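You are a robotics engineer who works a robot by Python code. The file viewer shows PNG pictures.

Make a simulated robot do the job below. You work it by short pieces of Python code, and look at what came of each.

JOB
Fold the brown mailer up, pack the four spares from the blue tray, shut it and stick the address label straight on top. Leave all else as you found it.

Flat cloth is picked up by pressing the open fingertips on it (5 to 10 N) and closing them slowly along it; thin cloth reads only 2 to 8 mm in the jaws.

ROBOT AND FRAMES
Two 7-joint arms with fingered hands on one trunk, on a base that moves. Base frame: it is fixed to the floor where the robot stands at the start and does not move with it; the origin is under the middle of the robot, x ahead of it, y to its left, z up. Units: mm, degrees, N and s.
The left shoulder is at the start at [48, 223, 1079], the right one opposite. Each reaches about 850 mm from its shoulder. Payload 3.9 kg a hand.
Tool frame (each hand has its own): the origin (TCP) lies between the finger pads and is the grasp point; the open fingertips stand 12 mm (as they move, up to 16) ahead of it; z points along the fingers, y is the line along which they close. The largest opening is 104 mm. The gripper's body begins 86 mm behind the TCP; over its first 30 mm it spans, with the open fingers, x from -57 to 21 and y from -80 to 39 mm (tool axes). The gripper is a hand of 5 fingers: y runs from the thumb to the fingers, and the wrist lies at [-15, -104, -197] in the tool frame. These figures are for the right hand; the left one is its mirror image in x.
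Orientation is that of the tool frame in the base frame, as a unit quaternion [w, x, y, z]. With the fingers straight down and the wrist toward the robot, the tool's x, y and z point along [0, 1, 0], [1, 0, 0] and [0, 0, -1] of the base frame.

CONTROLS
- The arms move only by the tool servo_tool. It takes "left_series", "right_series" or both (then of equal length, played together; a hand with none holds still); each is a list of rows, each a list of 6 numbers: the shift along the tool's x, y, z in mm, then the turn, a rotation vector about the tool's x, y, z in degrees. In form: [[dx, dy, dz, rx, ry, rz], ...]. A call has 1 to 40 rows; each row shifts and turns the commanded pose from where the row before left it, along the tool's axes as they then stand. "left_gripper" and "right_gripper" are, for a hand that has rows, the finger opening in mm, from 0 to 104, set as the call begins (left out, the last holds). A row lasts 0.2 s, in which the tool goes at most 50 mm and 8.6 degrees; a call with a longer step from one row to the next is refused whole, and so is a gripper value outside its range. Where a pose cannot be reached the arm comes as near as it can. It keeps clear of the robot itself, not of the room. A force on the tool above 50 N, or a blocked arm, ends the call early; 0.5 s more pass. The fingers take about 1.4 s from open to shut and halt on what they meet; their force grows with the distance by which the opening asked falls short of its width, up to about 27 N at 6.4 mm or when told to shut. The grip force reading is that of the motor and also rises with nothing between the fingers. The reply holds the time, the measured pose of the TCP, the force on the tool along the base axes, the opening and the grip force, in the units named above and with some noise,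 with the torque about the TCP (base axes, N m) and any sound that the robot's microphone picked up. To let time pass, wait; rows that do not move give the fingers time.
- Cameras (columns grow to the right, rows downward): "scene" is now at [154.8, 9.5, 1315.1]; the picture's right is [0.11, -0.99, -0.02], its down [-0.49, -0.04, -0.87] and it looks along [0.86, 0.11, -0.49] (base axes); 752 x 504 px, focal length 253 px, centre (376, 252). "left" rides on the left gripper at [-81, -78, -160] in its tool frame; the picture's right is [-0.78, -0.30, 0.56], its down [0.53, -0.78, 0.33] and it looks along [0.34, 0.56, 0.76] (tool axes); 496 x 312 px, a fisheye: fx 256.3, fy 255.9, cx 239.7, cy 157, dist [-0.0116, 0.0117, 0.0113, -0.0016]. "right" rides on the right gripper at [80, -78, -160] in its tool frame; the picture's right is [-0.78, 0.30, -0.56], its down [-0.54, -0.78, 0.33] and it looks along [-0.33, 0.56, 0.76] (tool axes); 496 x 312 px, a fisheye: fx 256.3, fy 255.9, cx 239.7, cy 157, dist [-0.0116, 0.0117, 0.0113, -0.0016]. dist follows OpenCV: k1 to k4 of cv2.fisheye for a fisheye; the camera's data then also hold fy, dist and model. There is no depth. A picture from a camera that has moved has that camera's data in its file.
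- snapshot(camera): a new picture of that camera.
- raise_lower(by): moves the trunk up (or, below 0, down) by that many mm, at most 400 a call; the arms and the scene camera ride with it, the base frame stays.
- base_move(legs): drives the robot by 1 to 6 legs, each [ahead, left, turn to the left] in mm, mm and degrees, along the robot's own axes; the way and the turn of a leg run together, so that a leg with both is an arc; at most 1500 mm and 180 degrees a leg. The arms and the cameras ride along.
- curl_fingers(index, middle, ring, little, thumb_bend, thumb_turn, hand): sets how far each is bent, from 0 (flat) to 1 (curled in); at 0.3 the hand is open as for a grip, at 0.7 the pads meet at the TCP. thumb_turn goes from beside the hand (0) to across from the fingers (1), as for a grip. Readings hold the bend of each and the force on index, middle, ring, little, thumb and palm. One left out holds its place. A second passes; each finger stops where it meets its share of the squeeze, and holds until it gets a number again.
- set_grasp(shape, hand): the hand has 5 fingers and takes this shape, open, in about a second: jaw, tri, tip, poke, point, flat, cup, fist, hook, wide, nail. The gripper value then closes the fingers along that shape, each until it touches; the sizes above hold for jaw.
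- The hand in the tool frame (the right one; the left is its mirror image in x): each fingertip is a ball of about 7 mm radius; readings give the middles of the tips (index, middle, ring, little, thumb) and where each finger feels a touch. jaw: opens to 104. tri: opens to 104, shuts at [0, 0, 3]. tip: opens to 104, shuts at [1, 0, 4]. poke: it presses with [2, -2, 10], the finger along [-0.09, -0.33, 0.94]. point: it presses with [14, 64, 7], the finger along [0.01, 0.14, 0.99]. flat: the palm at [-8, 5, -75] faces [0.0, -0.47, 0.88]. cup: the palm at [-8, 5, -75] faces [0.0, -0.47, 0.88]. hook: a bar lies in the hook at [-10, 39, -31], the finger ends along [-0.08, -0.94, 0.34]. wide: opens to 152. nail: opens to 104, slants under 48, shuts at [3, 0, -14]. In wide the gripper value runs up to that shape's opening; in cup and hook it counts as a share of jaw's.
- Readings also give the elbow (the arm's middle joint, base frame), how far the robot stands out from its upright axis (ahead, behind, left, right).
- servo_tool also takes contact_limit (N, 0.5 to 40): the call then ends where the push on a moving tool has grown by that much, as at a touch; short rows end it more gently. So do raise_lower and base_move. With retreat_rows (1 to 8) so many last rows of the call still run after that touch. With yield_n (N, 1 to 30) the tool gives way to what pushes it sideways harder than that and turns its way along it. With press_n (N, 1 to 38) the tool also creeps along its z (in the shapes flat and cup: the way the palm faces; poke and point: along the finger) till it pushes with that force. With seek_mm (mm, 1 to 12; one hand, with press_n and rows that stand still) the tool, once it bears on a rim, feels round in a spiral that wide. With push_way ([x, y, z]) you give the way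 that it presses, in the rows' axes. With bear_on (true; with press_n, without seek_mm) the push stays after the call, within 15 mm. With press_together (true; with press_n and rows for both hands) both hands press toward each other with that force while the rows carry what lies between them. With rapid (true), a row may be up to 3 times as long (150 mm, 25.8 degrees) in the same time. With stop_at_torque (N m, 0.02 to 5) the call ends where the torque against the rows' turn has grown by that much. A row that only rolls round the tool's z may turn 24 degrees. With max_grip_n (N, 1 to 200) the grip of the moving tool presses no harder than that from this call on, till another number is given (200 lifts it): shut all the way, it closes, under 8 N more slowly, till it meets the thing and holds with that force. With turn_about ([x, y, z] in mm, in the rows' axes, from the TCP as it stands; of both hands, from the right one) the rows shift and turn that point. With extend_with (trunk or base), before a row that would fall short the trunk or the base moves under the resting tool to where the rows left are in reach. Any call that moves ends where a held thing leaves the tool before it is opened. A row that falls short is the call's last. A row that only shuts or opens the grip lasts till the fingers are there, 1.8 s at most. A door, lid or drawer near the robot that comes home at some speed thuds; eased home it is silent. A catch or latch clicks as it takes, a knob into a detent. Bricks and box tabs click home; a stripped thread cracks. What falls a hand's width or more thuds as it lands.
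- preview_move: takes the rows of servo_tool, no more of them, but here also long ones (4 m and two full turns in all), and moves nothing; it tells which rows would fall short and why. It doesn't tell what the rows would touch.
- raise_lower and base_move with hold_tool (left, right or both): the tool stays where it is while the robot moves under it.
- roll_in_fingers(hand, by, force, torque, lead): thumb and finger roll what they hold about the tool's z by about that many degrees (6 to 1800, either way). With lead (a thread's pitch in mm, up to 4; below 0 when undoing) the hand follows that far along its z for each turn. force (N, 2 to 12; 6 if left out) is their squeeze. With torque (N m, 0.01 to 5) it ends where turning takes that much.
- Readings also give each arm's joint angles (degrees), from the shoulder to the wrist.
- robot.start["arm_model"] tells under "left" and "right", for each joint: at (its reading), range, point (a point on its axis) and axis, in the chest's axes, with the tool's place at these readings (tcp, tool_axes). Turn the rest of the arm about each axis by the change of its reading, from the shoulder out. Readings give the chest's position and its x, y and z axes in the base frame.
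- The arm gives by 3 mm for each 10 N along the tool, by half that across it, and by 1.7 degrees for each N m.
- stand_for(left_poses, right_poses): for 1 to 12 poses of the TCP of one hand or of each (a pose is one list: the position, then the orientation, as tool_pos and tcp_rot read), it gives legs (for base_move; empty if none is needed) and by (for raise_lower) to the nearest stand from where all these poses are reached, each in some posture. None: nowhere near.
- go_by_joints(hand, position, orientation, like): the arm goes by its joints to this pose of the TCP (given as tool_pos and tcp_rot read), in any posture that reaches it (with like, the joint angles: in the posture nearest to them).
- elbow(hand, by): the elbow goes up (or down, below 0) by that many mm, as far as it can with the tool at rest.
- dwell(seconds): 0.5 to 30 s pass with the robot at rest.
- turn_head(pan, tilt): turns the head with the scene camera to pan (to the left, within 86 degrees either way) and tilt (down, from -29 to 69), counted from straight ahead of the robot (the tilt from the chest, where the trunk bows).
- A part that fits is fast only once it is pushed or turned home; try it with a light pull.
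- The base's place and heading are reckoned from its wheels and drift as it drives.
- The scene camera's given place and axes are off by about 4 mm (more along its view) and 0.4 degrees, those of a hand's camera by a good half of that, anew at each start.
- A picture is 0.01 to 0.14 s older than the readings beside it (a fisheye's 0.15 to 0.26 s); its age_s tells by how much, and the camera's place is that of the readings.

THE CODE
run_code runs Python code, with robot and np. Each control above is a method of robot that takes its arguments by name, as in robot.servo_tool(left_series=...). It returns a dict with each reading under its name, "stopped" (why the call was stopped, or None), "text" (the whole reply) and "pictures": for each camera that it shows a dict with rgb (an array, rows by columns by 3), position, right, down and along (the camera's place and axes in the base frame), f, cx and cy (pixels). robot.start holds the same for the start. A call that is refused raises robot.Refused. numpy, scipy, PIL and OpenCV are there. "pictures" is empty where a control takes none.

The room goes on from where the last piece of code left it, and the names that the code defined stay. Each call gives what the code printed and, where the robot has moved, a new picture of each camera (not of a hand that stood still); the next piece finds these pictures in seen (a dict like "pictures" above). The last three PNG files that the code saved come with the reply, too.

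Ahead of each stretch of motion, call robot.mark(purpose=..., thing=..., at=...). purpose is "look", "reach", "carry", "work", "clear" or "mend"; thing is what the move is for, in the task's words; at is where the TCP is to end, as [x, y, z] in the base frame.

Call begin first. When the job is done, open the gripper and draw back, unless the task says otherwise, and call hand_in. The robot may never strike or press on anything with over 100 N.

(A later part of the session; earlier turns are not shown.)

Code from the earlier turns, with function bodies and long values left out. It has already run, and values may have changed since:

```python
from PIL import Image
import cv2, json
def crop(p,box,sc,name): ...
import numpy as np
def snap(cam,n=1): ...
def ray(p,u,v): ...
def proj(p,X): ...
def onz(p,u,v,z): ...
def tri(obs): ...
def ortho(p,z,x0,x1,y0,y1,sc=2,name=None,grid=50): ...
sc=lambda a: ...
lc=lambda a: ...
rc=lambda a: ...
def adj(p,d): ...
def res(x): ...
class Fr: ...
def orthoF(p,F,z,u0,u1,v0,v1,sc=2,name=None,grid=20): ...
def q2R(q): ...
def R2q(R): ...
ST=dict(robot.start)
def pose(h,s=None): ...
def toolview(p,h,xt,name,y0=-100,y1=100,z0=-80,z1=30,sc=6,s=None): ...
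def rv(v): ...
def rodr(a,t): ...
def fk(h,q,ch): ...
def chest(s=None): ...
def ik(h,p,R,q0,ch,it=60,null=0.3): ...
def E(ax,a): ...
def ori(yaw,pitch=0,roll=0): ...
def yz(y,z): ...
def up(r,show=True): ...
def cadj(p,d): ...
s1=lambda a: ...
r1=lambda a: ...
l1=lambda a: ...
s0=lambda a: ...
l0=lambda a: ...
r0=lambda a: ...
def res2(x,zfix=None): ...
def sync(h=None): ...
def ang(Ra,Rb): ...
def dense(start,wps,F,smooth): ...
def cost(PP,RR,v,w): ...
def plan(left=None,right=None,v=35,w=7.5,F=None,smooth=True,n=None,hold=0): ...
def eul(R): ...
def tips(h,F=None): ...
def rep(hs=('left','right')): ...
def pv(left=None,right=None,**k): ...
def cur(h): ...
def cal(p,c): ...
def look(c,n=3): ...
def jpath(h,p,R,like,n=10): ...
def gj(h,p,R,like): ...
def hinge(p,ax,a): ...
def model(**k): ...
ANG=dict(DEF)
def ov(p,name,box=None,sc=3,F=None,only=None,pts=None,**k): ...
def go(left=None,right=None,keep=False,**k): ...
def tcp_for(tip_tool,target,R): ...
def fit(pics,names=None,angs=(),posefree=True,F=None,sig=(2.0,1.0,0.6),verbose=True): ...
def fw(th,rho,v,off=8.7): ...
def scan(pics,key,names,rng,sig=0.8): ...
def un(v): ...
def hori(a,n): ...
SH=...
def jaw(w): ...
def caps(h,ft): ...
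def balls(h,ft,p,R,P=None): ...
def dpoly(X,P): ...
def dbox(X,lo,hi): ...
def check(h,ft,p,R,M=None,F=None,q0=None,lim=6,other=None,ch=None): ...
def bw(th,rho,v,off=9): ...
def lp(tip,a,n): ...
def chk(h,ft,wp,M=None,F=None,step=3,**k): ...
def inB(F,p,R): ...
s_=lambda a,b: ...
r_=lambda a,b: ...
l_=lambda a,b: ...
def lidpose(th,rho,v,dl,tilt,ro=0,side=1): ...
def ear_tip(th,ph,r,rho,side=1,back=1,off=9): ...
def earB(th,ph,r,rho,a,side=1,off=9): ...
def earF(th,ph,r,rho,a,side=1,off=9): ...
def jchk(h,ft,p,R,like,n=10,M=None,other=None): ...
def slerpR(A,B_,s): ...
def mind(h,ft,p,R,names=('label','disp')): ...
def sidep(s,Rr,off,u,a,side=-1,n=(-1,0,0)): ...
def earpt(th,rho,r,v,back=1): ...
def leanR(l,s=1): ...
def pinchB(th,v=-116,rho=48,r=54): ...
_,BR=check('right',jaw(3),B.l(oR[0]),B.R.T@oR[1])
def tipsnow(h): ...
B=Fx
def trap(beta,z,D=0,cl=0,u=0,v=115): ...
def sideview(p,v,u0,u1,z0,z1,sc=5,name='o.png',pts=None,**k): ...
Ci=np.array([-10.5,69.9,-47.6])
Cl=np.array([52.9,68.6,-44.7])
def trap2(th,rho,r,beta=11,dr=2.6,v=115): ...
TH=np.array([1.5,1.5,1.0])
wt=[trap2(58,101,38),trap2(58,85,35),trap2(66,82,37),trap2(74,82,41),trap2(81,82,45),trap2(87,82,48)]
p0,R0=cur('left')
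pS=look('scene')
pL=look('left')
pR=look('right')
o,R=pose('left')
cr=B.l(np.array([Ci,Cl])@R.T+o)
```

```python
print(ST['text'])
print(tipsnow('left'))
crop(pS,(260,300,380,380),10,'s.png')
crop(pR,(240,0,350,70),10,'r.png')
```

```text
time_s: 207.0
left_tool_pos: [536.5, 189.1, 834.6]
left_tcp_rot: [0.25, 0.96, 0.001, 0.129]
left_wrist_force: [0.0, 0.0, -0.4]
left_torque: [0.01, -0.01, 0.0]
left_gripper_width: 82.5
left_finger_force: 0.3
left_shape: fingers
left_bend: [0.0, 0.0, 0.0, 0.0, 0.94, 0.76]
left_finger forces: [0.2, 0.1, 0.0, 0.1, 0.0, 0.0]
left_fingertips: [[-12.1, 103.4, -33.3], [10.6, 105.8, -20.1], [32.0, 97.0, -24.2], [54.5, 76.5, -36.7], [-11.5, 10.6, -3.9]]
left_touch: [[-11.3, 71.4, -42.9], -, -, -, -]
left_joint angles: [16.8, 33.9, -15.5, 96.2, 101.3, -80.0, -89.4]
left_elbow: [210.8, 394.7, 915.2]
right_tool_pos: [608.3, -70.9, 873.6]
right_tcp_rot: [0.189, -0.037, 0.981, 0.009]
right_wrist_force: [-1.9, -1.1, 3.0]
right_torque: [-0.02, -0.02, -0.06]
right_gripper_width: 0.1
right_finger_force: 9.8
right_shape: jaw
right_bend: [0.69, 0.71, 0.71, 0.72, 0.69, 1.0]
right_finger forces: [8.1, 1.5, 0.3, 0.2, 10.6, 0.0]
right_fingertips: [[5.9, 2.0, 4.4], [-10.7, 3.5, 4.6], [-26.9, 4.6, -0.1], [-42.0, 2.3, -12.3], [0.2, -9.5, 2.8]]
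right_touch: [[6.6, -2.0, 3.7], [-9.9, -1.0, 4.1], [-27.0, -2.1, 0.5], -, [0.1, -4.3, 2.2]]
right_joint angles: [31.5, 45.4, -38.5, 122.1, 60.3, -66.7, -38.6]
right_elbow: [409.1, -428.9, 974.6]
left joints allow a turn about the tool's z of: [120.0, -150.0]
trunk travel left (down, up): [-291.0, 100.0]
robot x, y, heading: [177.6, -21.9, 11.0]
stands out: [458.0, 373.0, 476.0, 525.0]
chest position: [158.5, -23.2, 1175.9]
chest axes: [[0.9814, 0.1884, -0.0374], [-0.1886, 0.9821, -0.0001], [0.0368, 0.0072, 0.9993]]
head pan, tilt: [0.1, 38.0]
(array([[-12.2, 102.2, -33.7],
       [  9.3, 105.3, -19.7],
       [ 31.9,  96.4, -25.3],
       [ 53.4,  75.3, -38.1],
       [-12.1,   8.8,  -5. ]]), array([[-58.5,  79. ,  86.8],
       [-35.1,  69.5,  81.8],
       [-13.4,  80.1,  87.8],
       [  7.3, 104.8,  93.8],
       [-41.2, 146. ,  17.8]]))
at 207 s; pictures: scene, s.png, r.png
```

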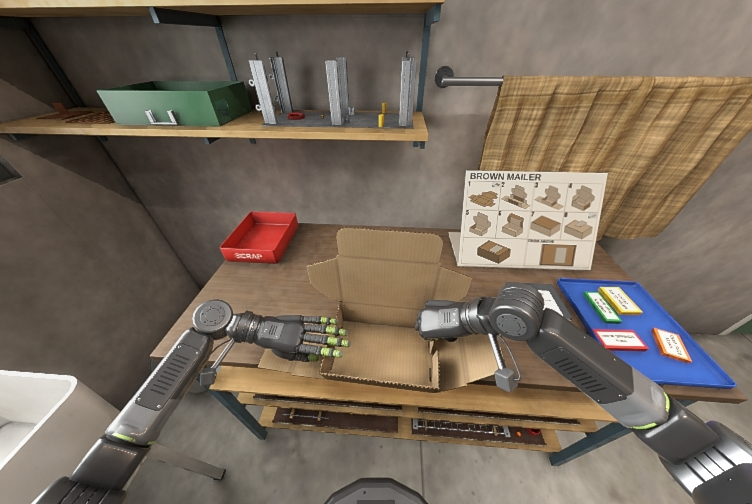

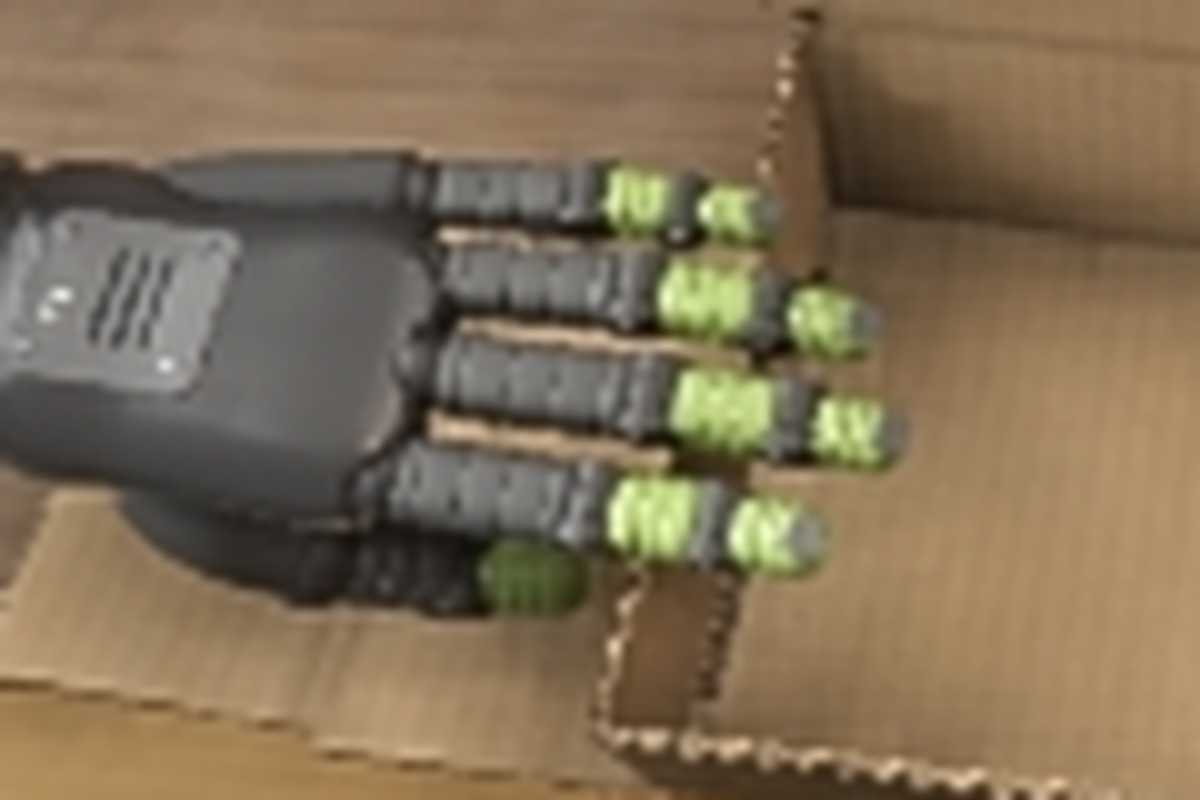

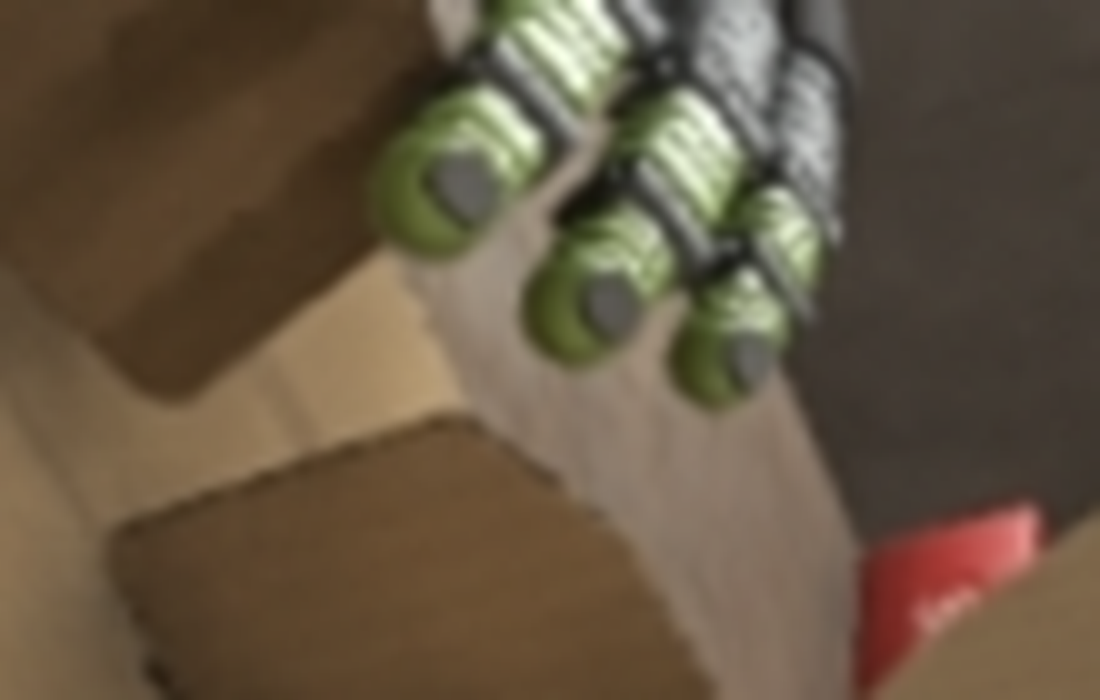

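```python
r=up(robot.curl_fingers(hand='left',index=0.03,middle=0.03,ring=0.03,little=0.03),False);rep(['left']);print(ST['left_fingertips'],ST['left_bend'])
pS=look('scene');pL=look('left');pR=look('right')
sideview(pL,117,-130,90,-15,125,5,'l.png',f=85)
ov(pS,'s.png',(240,230,480,430),5,f=85)
ov(pR,'r.png',None,2.5,f=85)
```

```text
t 209.2 stopped: None
  ! left_mean force: [0.61, 0.36, 3.04]
  ! left_touch: [[-12.1, 64.8, -43.0], -, -, -, -]
  ! right_mean force: [-0.87, -0.48, 2.66]
  ! right_touch: [[6.3, -2.4, 4.0], [-10.3, -2.4, 4.1], -, -, [0.0, -5.4, 3.1]]
left tcp [-27.4 152.8  13.9] ypr [-89.7  29.8  14.4] err [0.8 0.5 0.5] 0.4 F [-1.  -0.   2.9] w 74.7 ff [3.2, 0.1, 0.1, 0.1, 0.0, 0.0]
   idx [-54.9  80.5  77.3] mid [-32.8  72.   78.1] thumb [-54.1 147.6  15.9] q [ 17  34 -15  96 101 -80 -89]
[[-11.3, 96.6, -23.4], [10.3, 101.7, -15.0], [32.9, 94.8, -19.5], [51.6, 75.0, -34.4], [-25.4, 8.7, -4.9]] [0.0, 0.03, 0.03, 0.0, 0.91, 0.62]
at 210 s; pictures: scene, left, l.png, s.png, r.png
```

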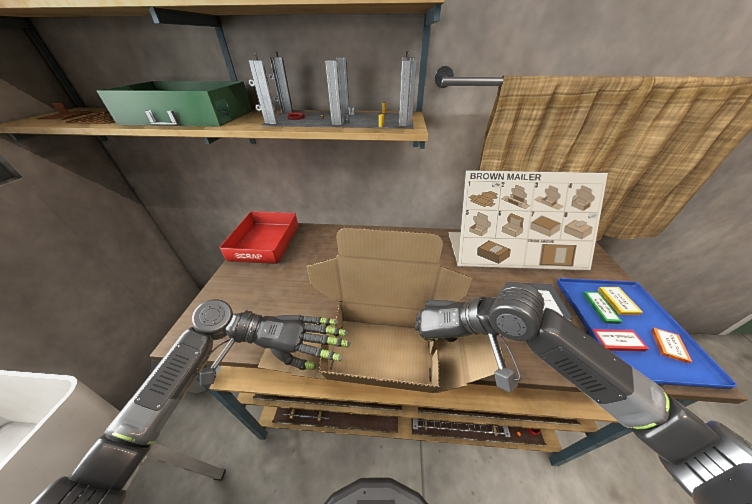

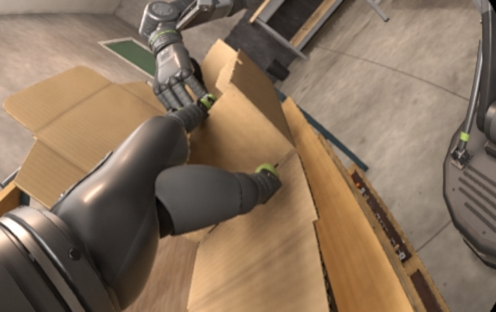

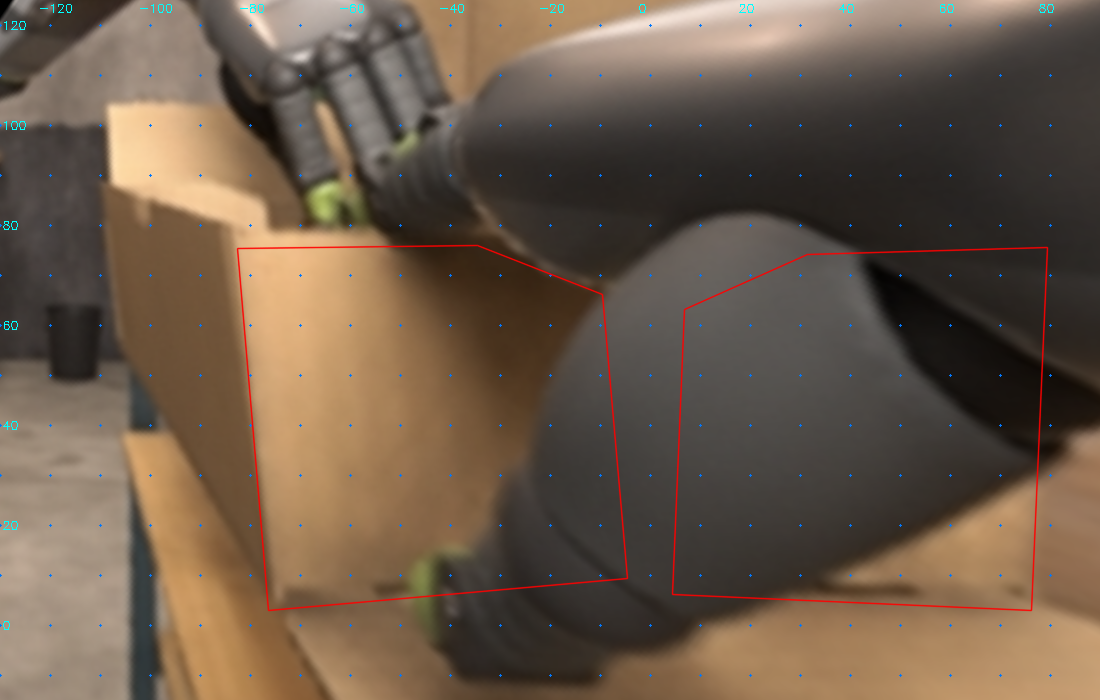

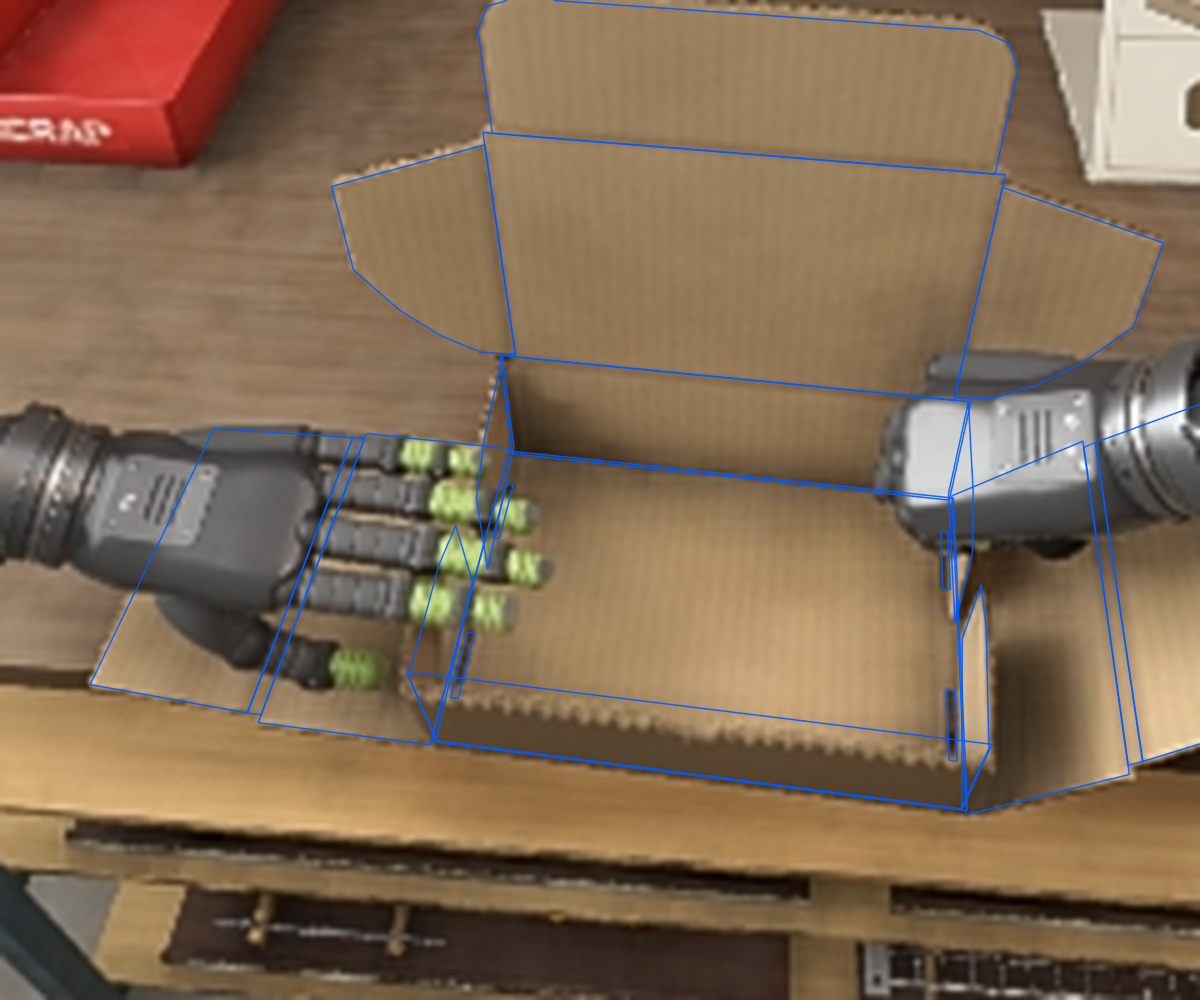

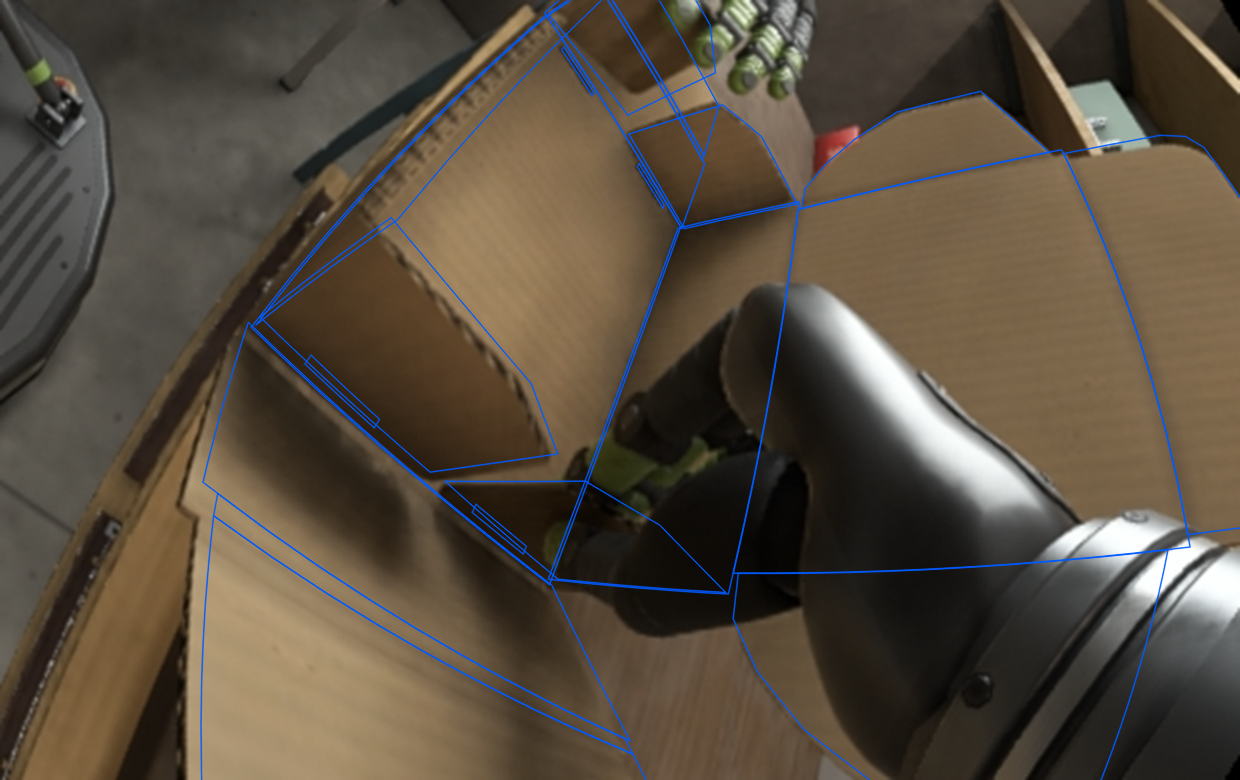

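```python
ims=[]
for i in range(4):
    r=robot.snapshot(camera='scene');p=cal(dict(r['pictures']['scene']),'scene');print(r['text'][:80].replace('\n',' '),scan([p],'f',['f'],np.arange(66,95,1.)),tipsnow('left')[0][[0,3,4]].round(1).tolist())
    ims.append(np.array(Image.fromarray(p['rgb']).crop((270,310,460,400)).resize((760,360),Image.LANCZOS)))
Image.fromarray(np.vstack([np.hstack(ims[:2]),np.hstack(ims[2:])])).save('s.png')
```

```text
f [(66.0, 93), (67.0, 92), (73.0, 81), (68.0, 74)] median 37
taken 66.0 [[-17.6, 95.7, -25.2], [51.6, 76.0, -33.8], [-40.0, 9.4, -8.7]]
f [(66.0, 93), (67.0, 92), (73.0, 81), (72.0, 74)] median 37
taken 66.0 [[-17.6, 95.7, -25.2], [51.6, 76.0, -33.8], [-40.0, 9.4, -8.7]]
f [(66.0, 94), (67.0, 92), (73.0, 82), (68.0, 74)] median 37
taken 66.0 [[-17.6, 95.7, -25.2], [51.6, 76.0, -33.8], [-40.0, 9.4, -8.7]]
f [(66.0, 93), (67.0, 92), (73.0, 81), (68.0, 74)] median 37
taken 66.0 [[-17.6, 95.7, -25.2], [51.6, 76.0, -33.8], [-40.0, 9.4, -8.7]]
at 211 s; pictures: scene, s.png
```

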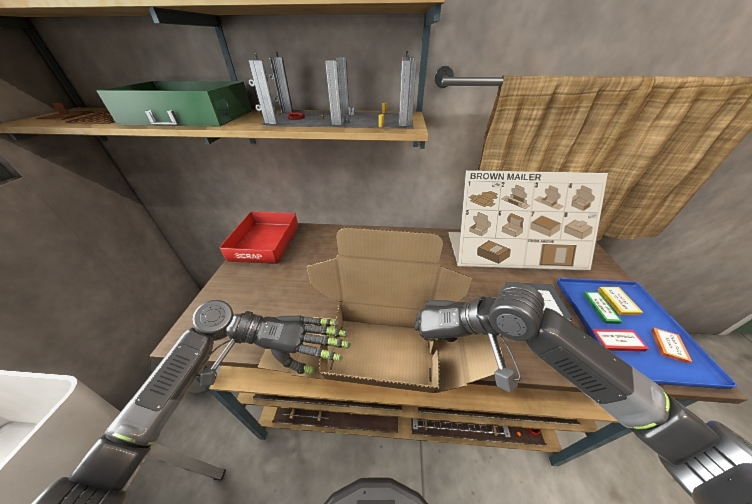

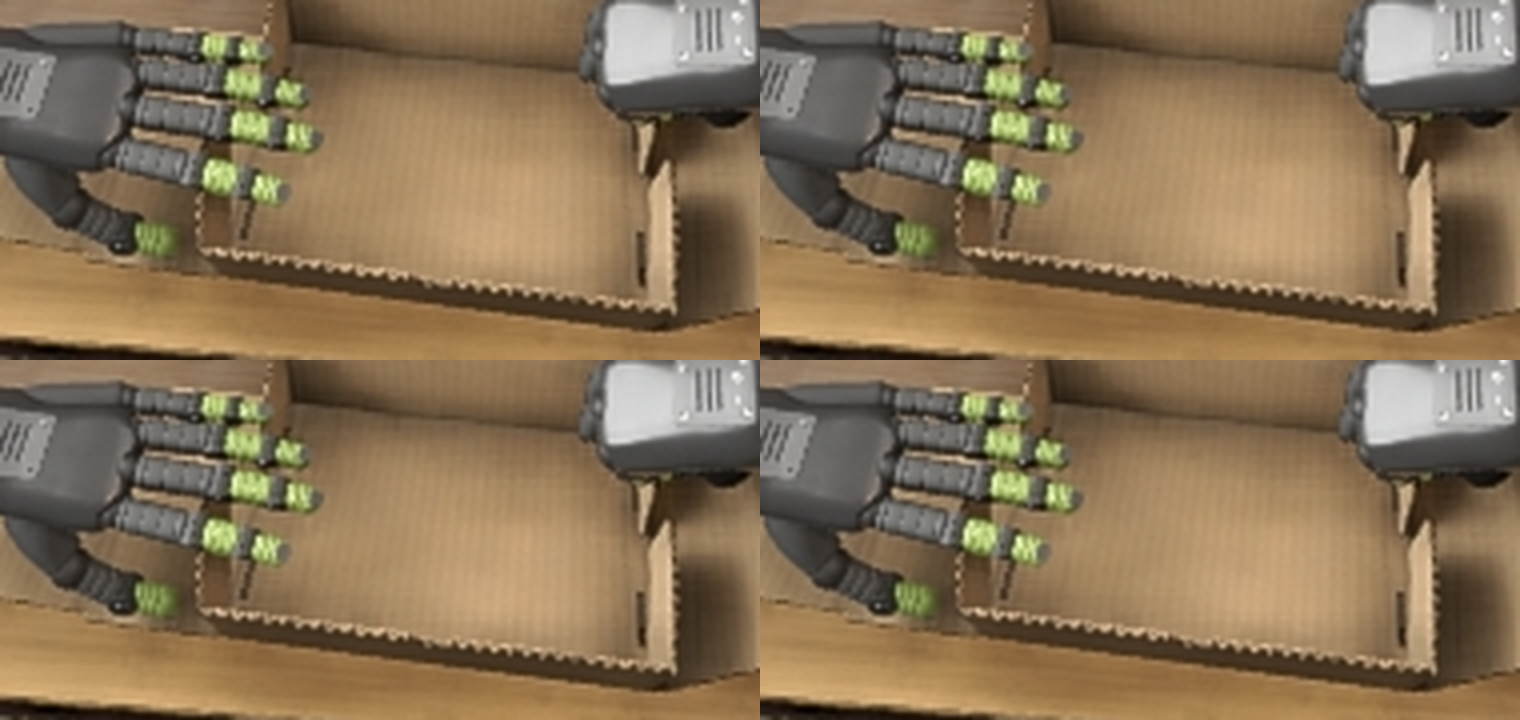

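```python
r=up(robot.set_grasp(shape='flat',hand='left'),False);rep(['left']);print(ST['left_fingertips'],ST['left_bend'])
pS=look('scene');pL=look('left');pR=look('right')
print(tipsnow('left'))
sideview(pL,117,-130,90,-15,125,5,'l.png',f=82)
ov(pS,'s.png',(240,230,480,430),5,f=82)
ov(pR,'r.png',None,2.5,f=82)
```

```text
t 212.4 stopped: None
  ! left_touch: [[-11.5, 61.8, -46.0], -, -, -, -]
  ! right_touch: [[6.2, -0.8, 3.4], [-10.0, -2.1, 3.2], -, [-41.1, -2.3, -8.2], [0.1, -4.9, 3.5]]
left tcp [-27.5 151.8  12.4] ypr [-89.8  29.6  14.4] err [ 0.6 -0.5 -1. ] 0.2 F [ 0.6 -0.4  1.3] w 0.0 ff [1.5, 0.0, 0.0, 0.0, 0.0, 0.0]
   idx [-56.5  80.6  77.5] mid [-33.6  69.1  82.6] thumb [-85.2 126.9  65.6] q [ 17  34 -16  96 101 -80 -89]
[[-12.0, 96.6, -26.0], [11.4, 106.3, -19.7], [32.3, 96.9, -24.1], [54.6, 72.8, -32.8], [-42.7, 54.1, -45.1]] [0.0, 0.0, 0.0, 0.04, 0.33, 0.13]
(array([[-11.9,  96.5, -26.4],
       [ 11. , 105.3, -20.6],
       [ 32.3,  96.8, -25.1],
       [ 54.3,  72.6, -32.2],
       [-42.9,  53.4, -45.8]]), array([[-56.4,  80.8,  77.8],
       [-34. ,  70.4,  82.8],
       [-13.4,  80.1,  87.8],
       [  9.2, 104.7,  87.8],
       [-85.5, 127.8,  65.8]]))
at 212 s; pictures: scene, left, l.png, s.png, r.png
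```

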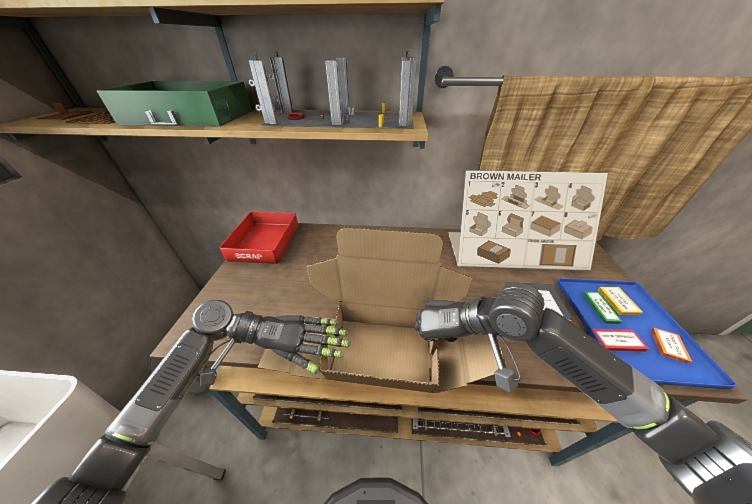

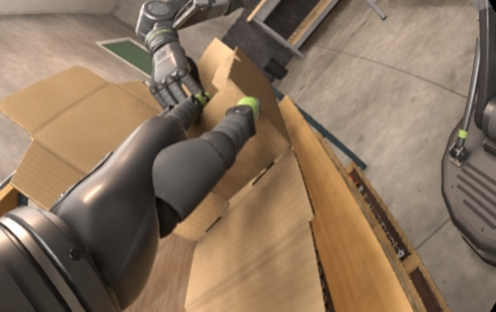

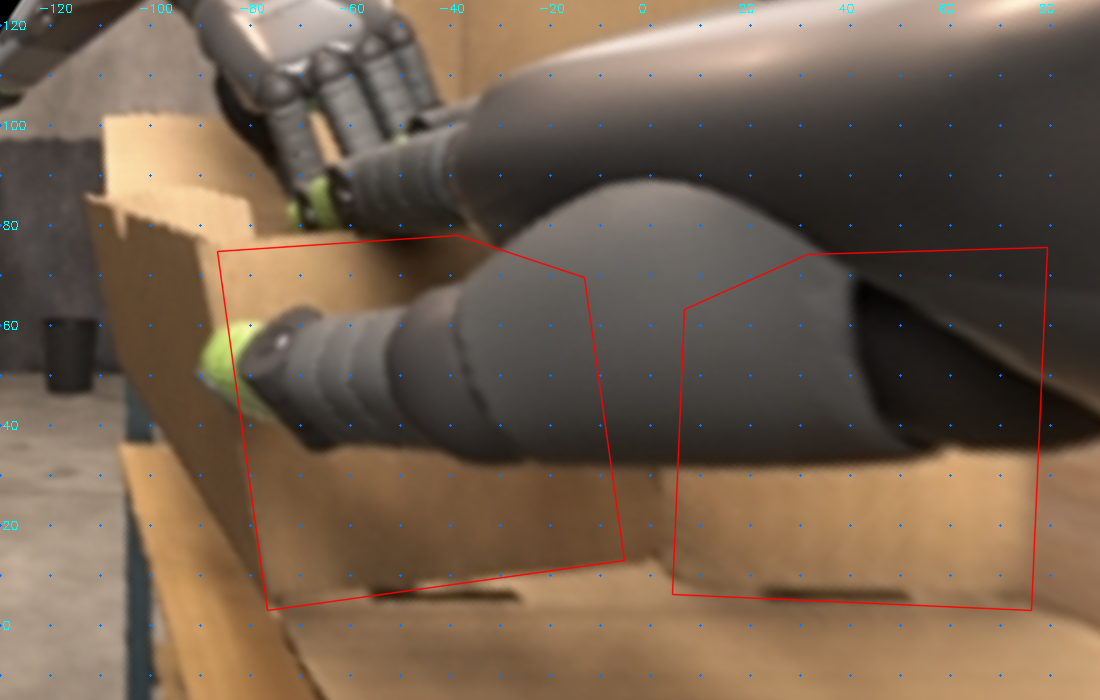

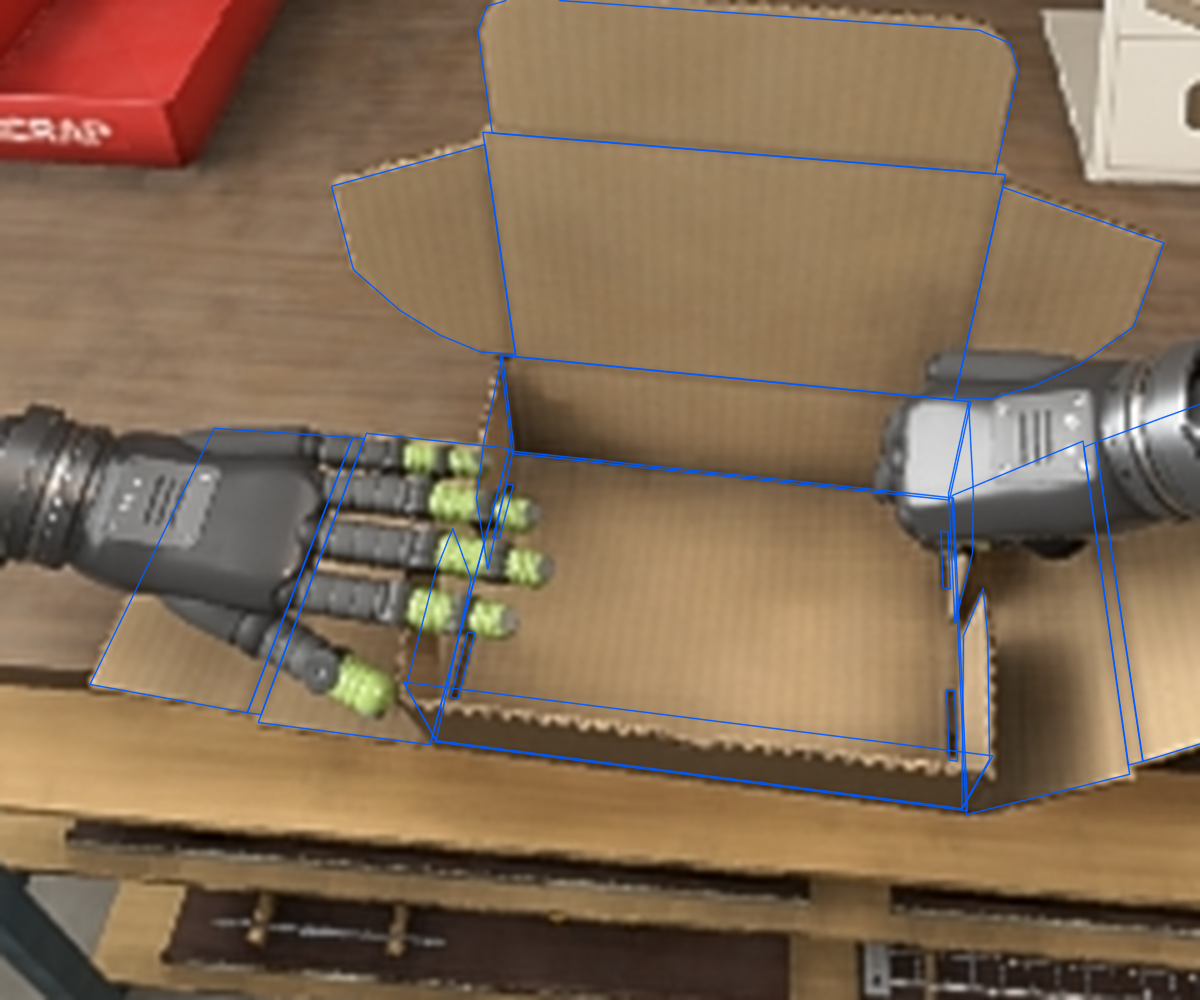

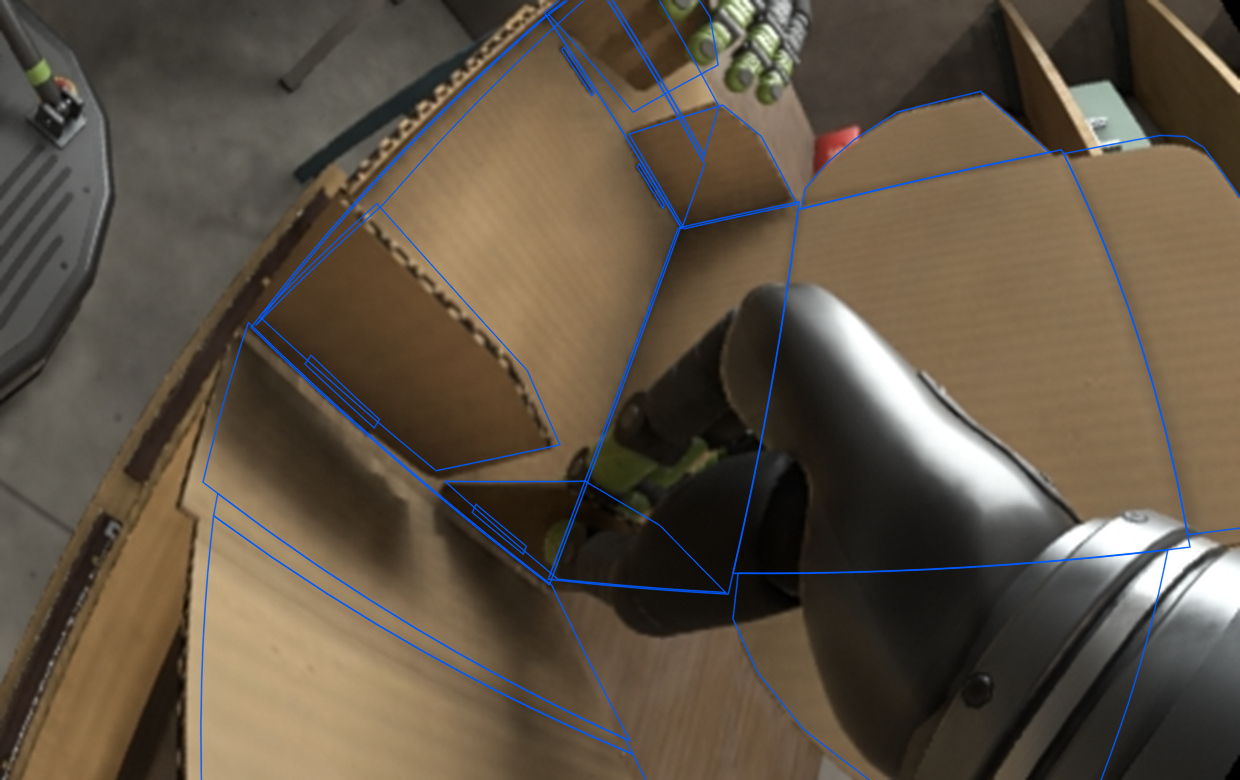

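```python
def touchB(h):
    o,R=pose(h);out=[]
    s=[l for l in ST['text'].split('\n') if l.startswith(h+'_touch')]
    if not s: return None
    t=eval(s[0].split(':',1)[1].replace('-,','None,').replace(' -]',' None]'))
    return [None if x is None else np.round(B.l(o+R@np.array(x)),1).tolist() for x in t]
print(touchB('left'))
def trap3(th,rho,r,beta=11,dr=5,v=113,yaw=7):
    b=np.radians(beta);R=hori([0,-np.cos(b),-np.sin(b)],[0,np.sin(b),-np.cos(b)])
    R=rodr(np.array([0,-1.,0]),np.radians(87-th+dr))@rodr(np.array([0,0,-1.]),np.radians(yaw))@R
    return earpt(th,rho,r,v,-1)-R@Ci,R
w3=[trap3(83,80,42,dr=5,v=113.5,yaw=4),trap3(87,80.5,47,dr=5,v=112,yaw=7)]
for w_ in w3: print(np.array(ST['left_fingertips'])@w_[1].T+w_[0])
robot.mark(purpose="work",thing="stand the front wall up and hold both left ears down",at=[float(a) for a in B.w(w3[-1][0])])
r=go(left=w3,v=5,w=2.5,max_grip_n=200,hold=2);print(touchB('left'),ST['left_fingertips'])
pS=look('scene');pL=look('left');pR=look('right')
sideview(pR,-117,-130,90,-15,125,5,'l.png',f=87)
ov(pS,'s.png',(240,230,480,430),5,f=87)
ov(pR,'r.png',None,2.5,f=87)
```

```text
[[-56.2, 120.7, 77.8], None, None, None, None]
[[-47.   79.8  77.4]
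 [-24.6  66.7  80.2]
 [ -3.2  75.5  82.8]
 [ 21.2  99.2  82.3]
 [-73.4 128.2  68.8]]
[[-38.4  78.6  75.8]
 [-16.6  64.2  77. ]
 [  5.4  72.   78.1]
 [ 30.9  94.3  76. ]
 [-62.7 128.3  69.3]]
t 214.3 stopped: None
  ! left_mean force: [0.17, 0.26, 0.11]
  ! right_mean force: [-1.09, -0.93, 3.16]
  ! right_touch: [[6.7, -2.3, 4.2], [-11.4, -1.6, 3.8], -, [-41.1, -1.9, -7.4], [0.0, -5.3, 3.0]]
left tcp [-10.7 147.4   7.2] ypr [-97.1  29.1   5.1] err [ 1.1 -0.4 -0.4] 0.3 F [-0.2  0.1  0.4] w 0.0 ff [0.1, 0.0, 0.0, 0.1, 0.2, 0.1]
   idx [-37.2  78.1  74.7] mid [-16.4  64.6  76.3] thumb [-60.8 127.1  72.4] q [ 28  30 -22  83 102 -90 -87]
None [[-11.7, 96.4, -25.1], [10.7, 105.6, -19.5], [32.3, 96.9, -24.1], [54.4, 73.9, -34.7], [-41.2, 56.6, -47.7]]
at 214 s; pictures: scene, left, l.png, s.png, r.png
```

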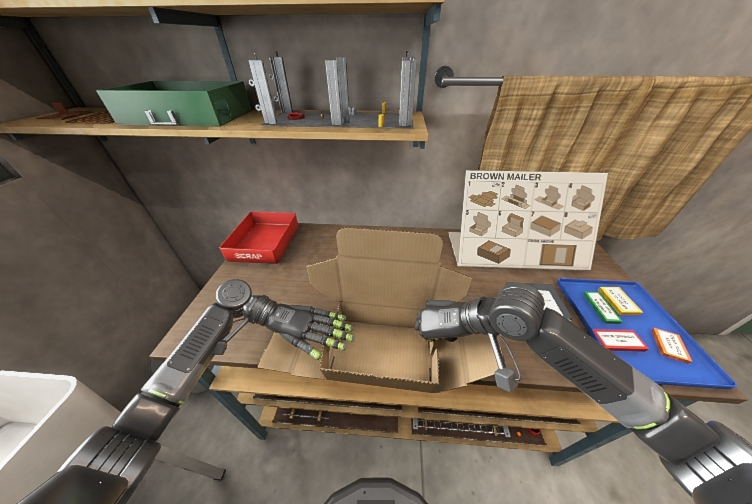

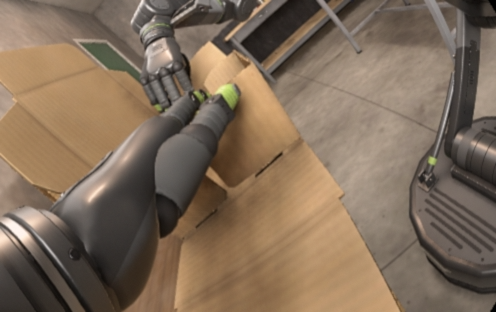

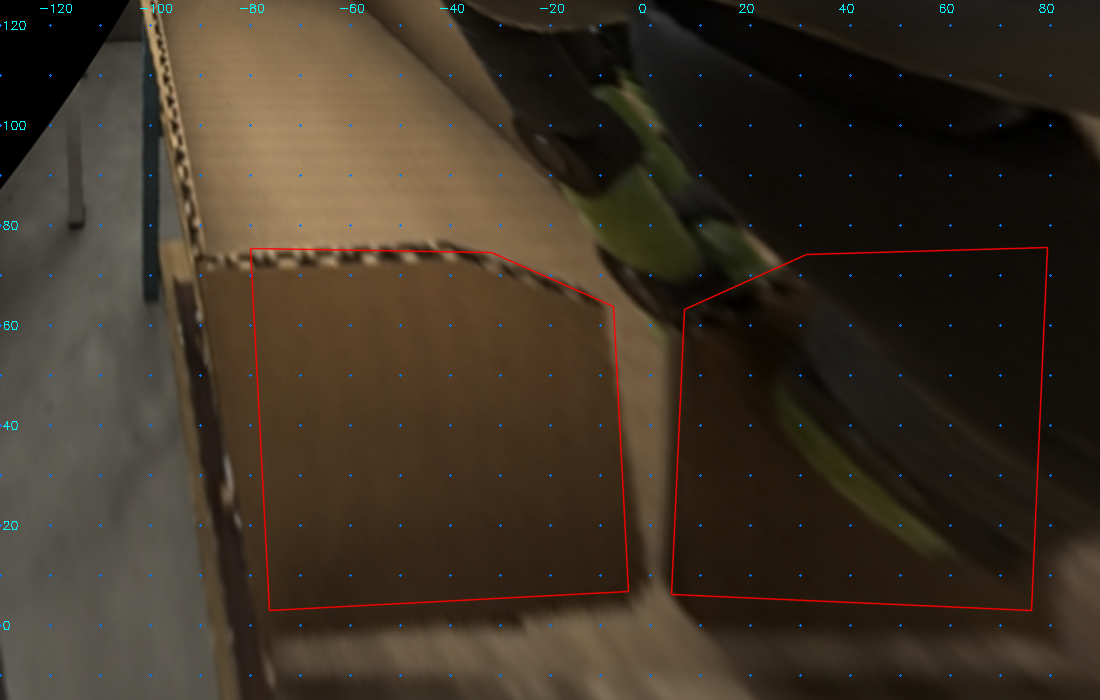

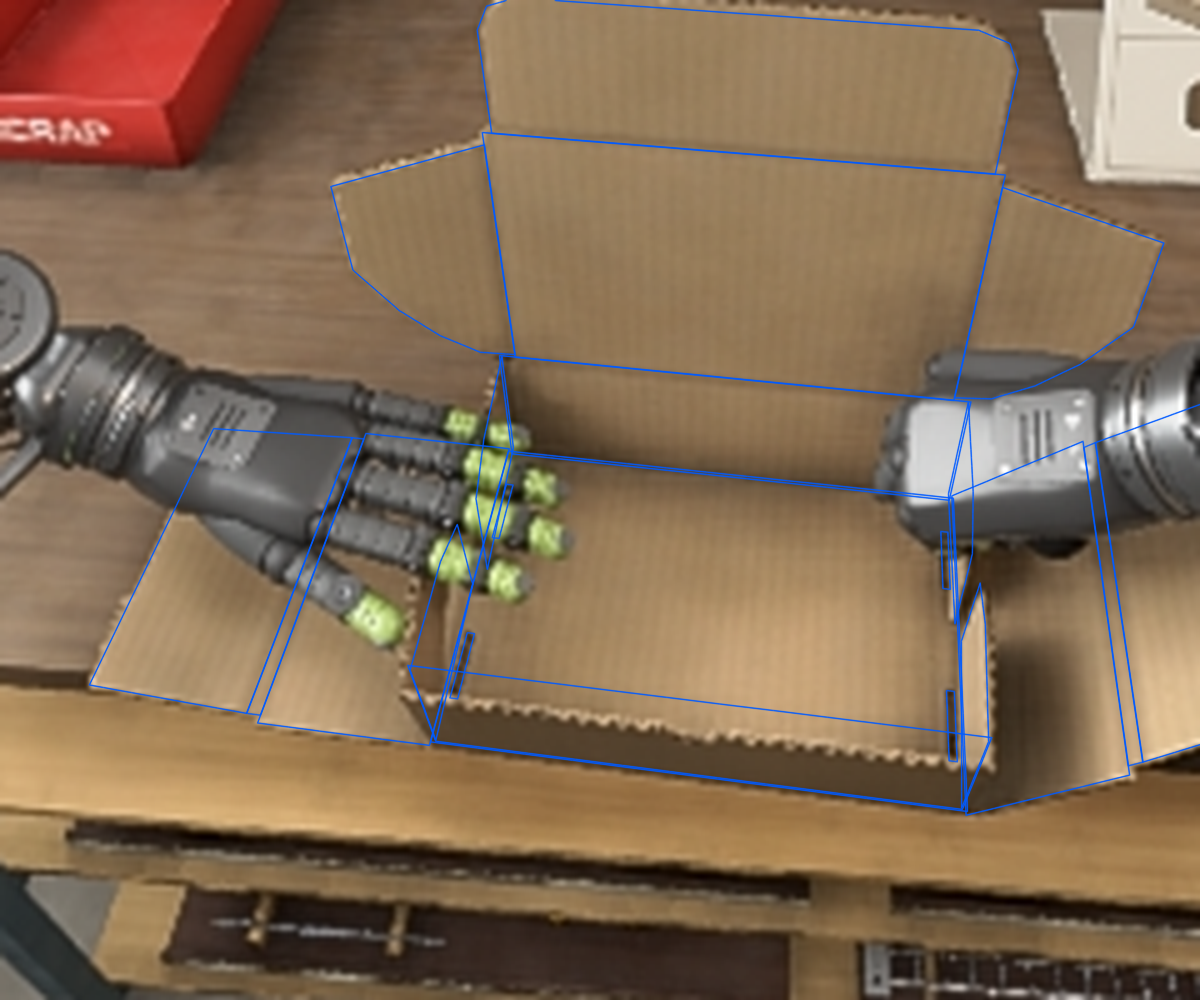

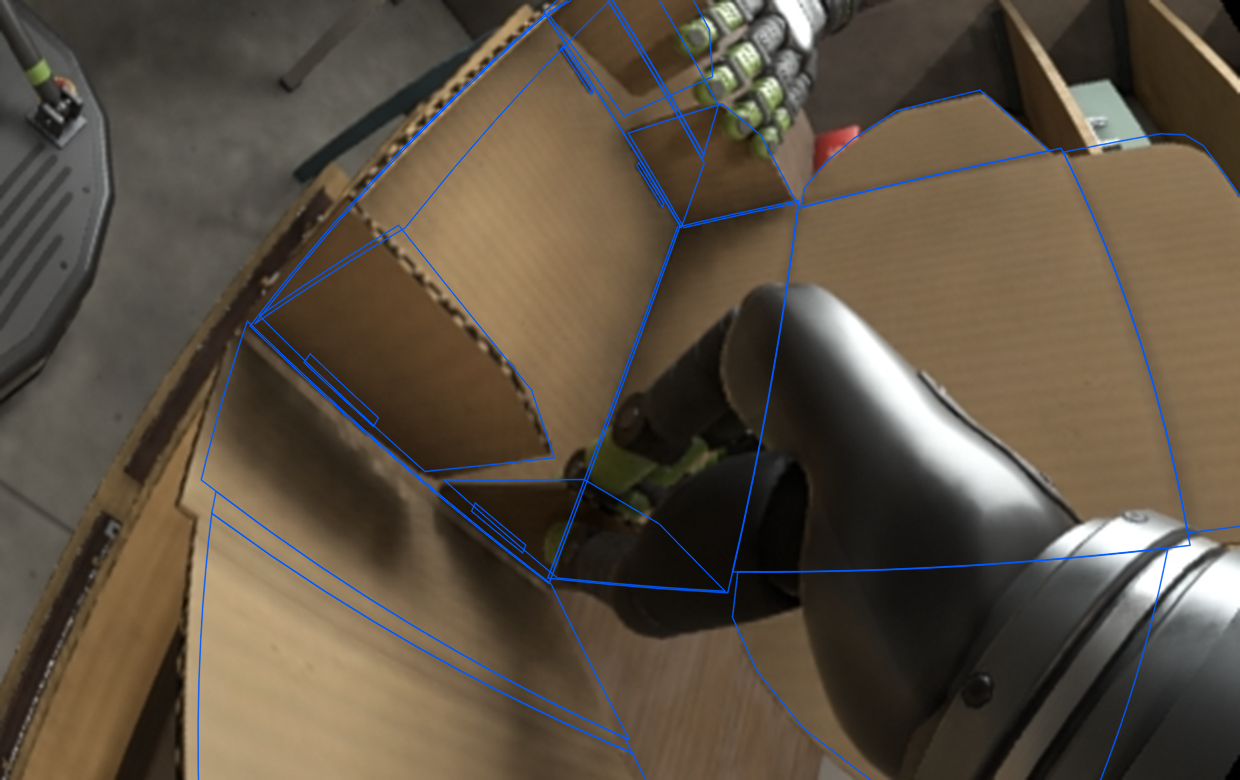

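```python
w4=trap3(87,80,47,beta=0,dr=3.5,v=111,yaw=7)
print(np.array(ST['left_fingertips'])@w4[1].T+w4[0])
q,BL=check('left',SH['flat'],*w4,{k:v for k,v in model(**dict(ANG,f=87)).items() if k not in('efL','ebL')},other=BR,lim=15)
sync('left');pv(left=[w4],v=8,w=3)
r=go(left=[w4],v=8,w=3,hold=2);print(touchB('left'),ST['left_fingertips'])
pS=look('scene');pL=look('left');pR=look('right')
sideview(pR,-117,-130,90,-15,125,5,'l.png',f=87)
ov(pS,'s.png',(240,230,480,430),5,f=87)
ov(pR,'r.png',None,2.5,f=87)
```

```text
[[-38.7  76.6  81.1]
 [-17.9  63.4  84.1]
 [  4.8  70.3  83.4]
 [ 30.1  91.8  78. ]
 [-61.9 124.8  71. ]]
   [-15 132   1] q [ 28  29 -25  75 112 -90 -93]  ['t3/f 12']
[4] every row is in reach
left fingertips at the last pose, as now bent (base frame): [[529.0, 115.0, 904.0], [551.0, 102.0, 907.0], [572.0, 111.0, 906.0], [597.0, 134.0, 900.0], [503.0, 161.0, 894.0]]
t 216.0 stopped: None
  ! left_mean force: [0.52, 0.82, 2.35]
  ! left_touch: [[-14.6, 60.6, -49.5], -, -, -, [-38.0, 62.1, -42.7]]
  ! right_mean force: [-1.09, -0.77, 2.13]
  ! right_touch: [[6.2, -1.7, 3.9], [-10.7, -2.1, 3.6], -, [-39.5, -1.8, -8.1], [-0.7, -4.9, 3.6]]
left tcp [-15.2 132.8   0.9] ypr [-97.1  40.2   3.1] err [-0.   1.1  0.2] 0.4 F [ 1.2 -0.6  1.7] w 96.0 ff [2.0, 0.0, 0.0, 0.0, 0.6, 0.0]
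   idx [-38.2  77.8  81.5] mid [-17.4  64.5  84.4] thumb [-61.4 126.   71.5] q [ 27  26 -20  75 109 -93 -92]
[[-35.5, 120.9, 76.9], None, None, None, [-59.2, 118.2, 71.5]] [[-11.7, 96.4, -25.1], [10.7, 105.6, -19.5], [32.3, 96.9, -24.1], [54.5, 75.9, -36.2], [-41.2, 56.6, -47.7]]
at 216 s; pictures: scene, left, l.png, s.png, r.png
```

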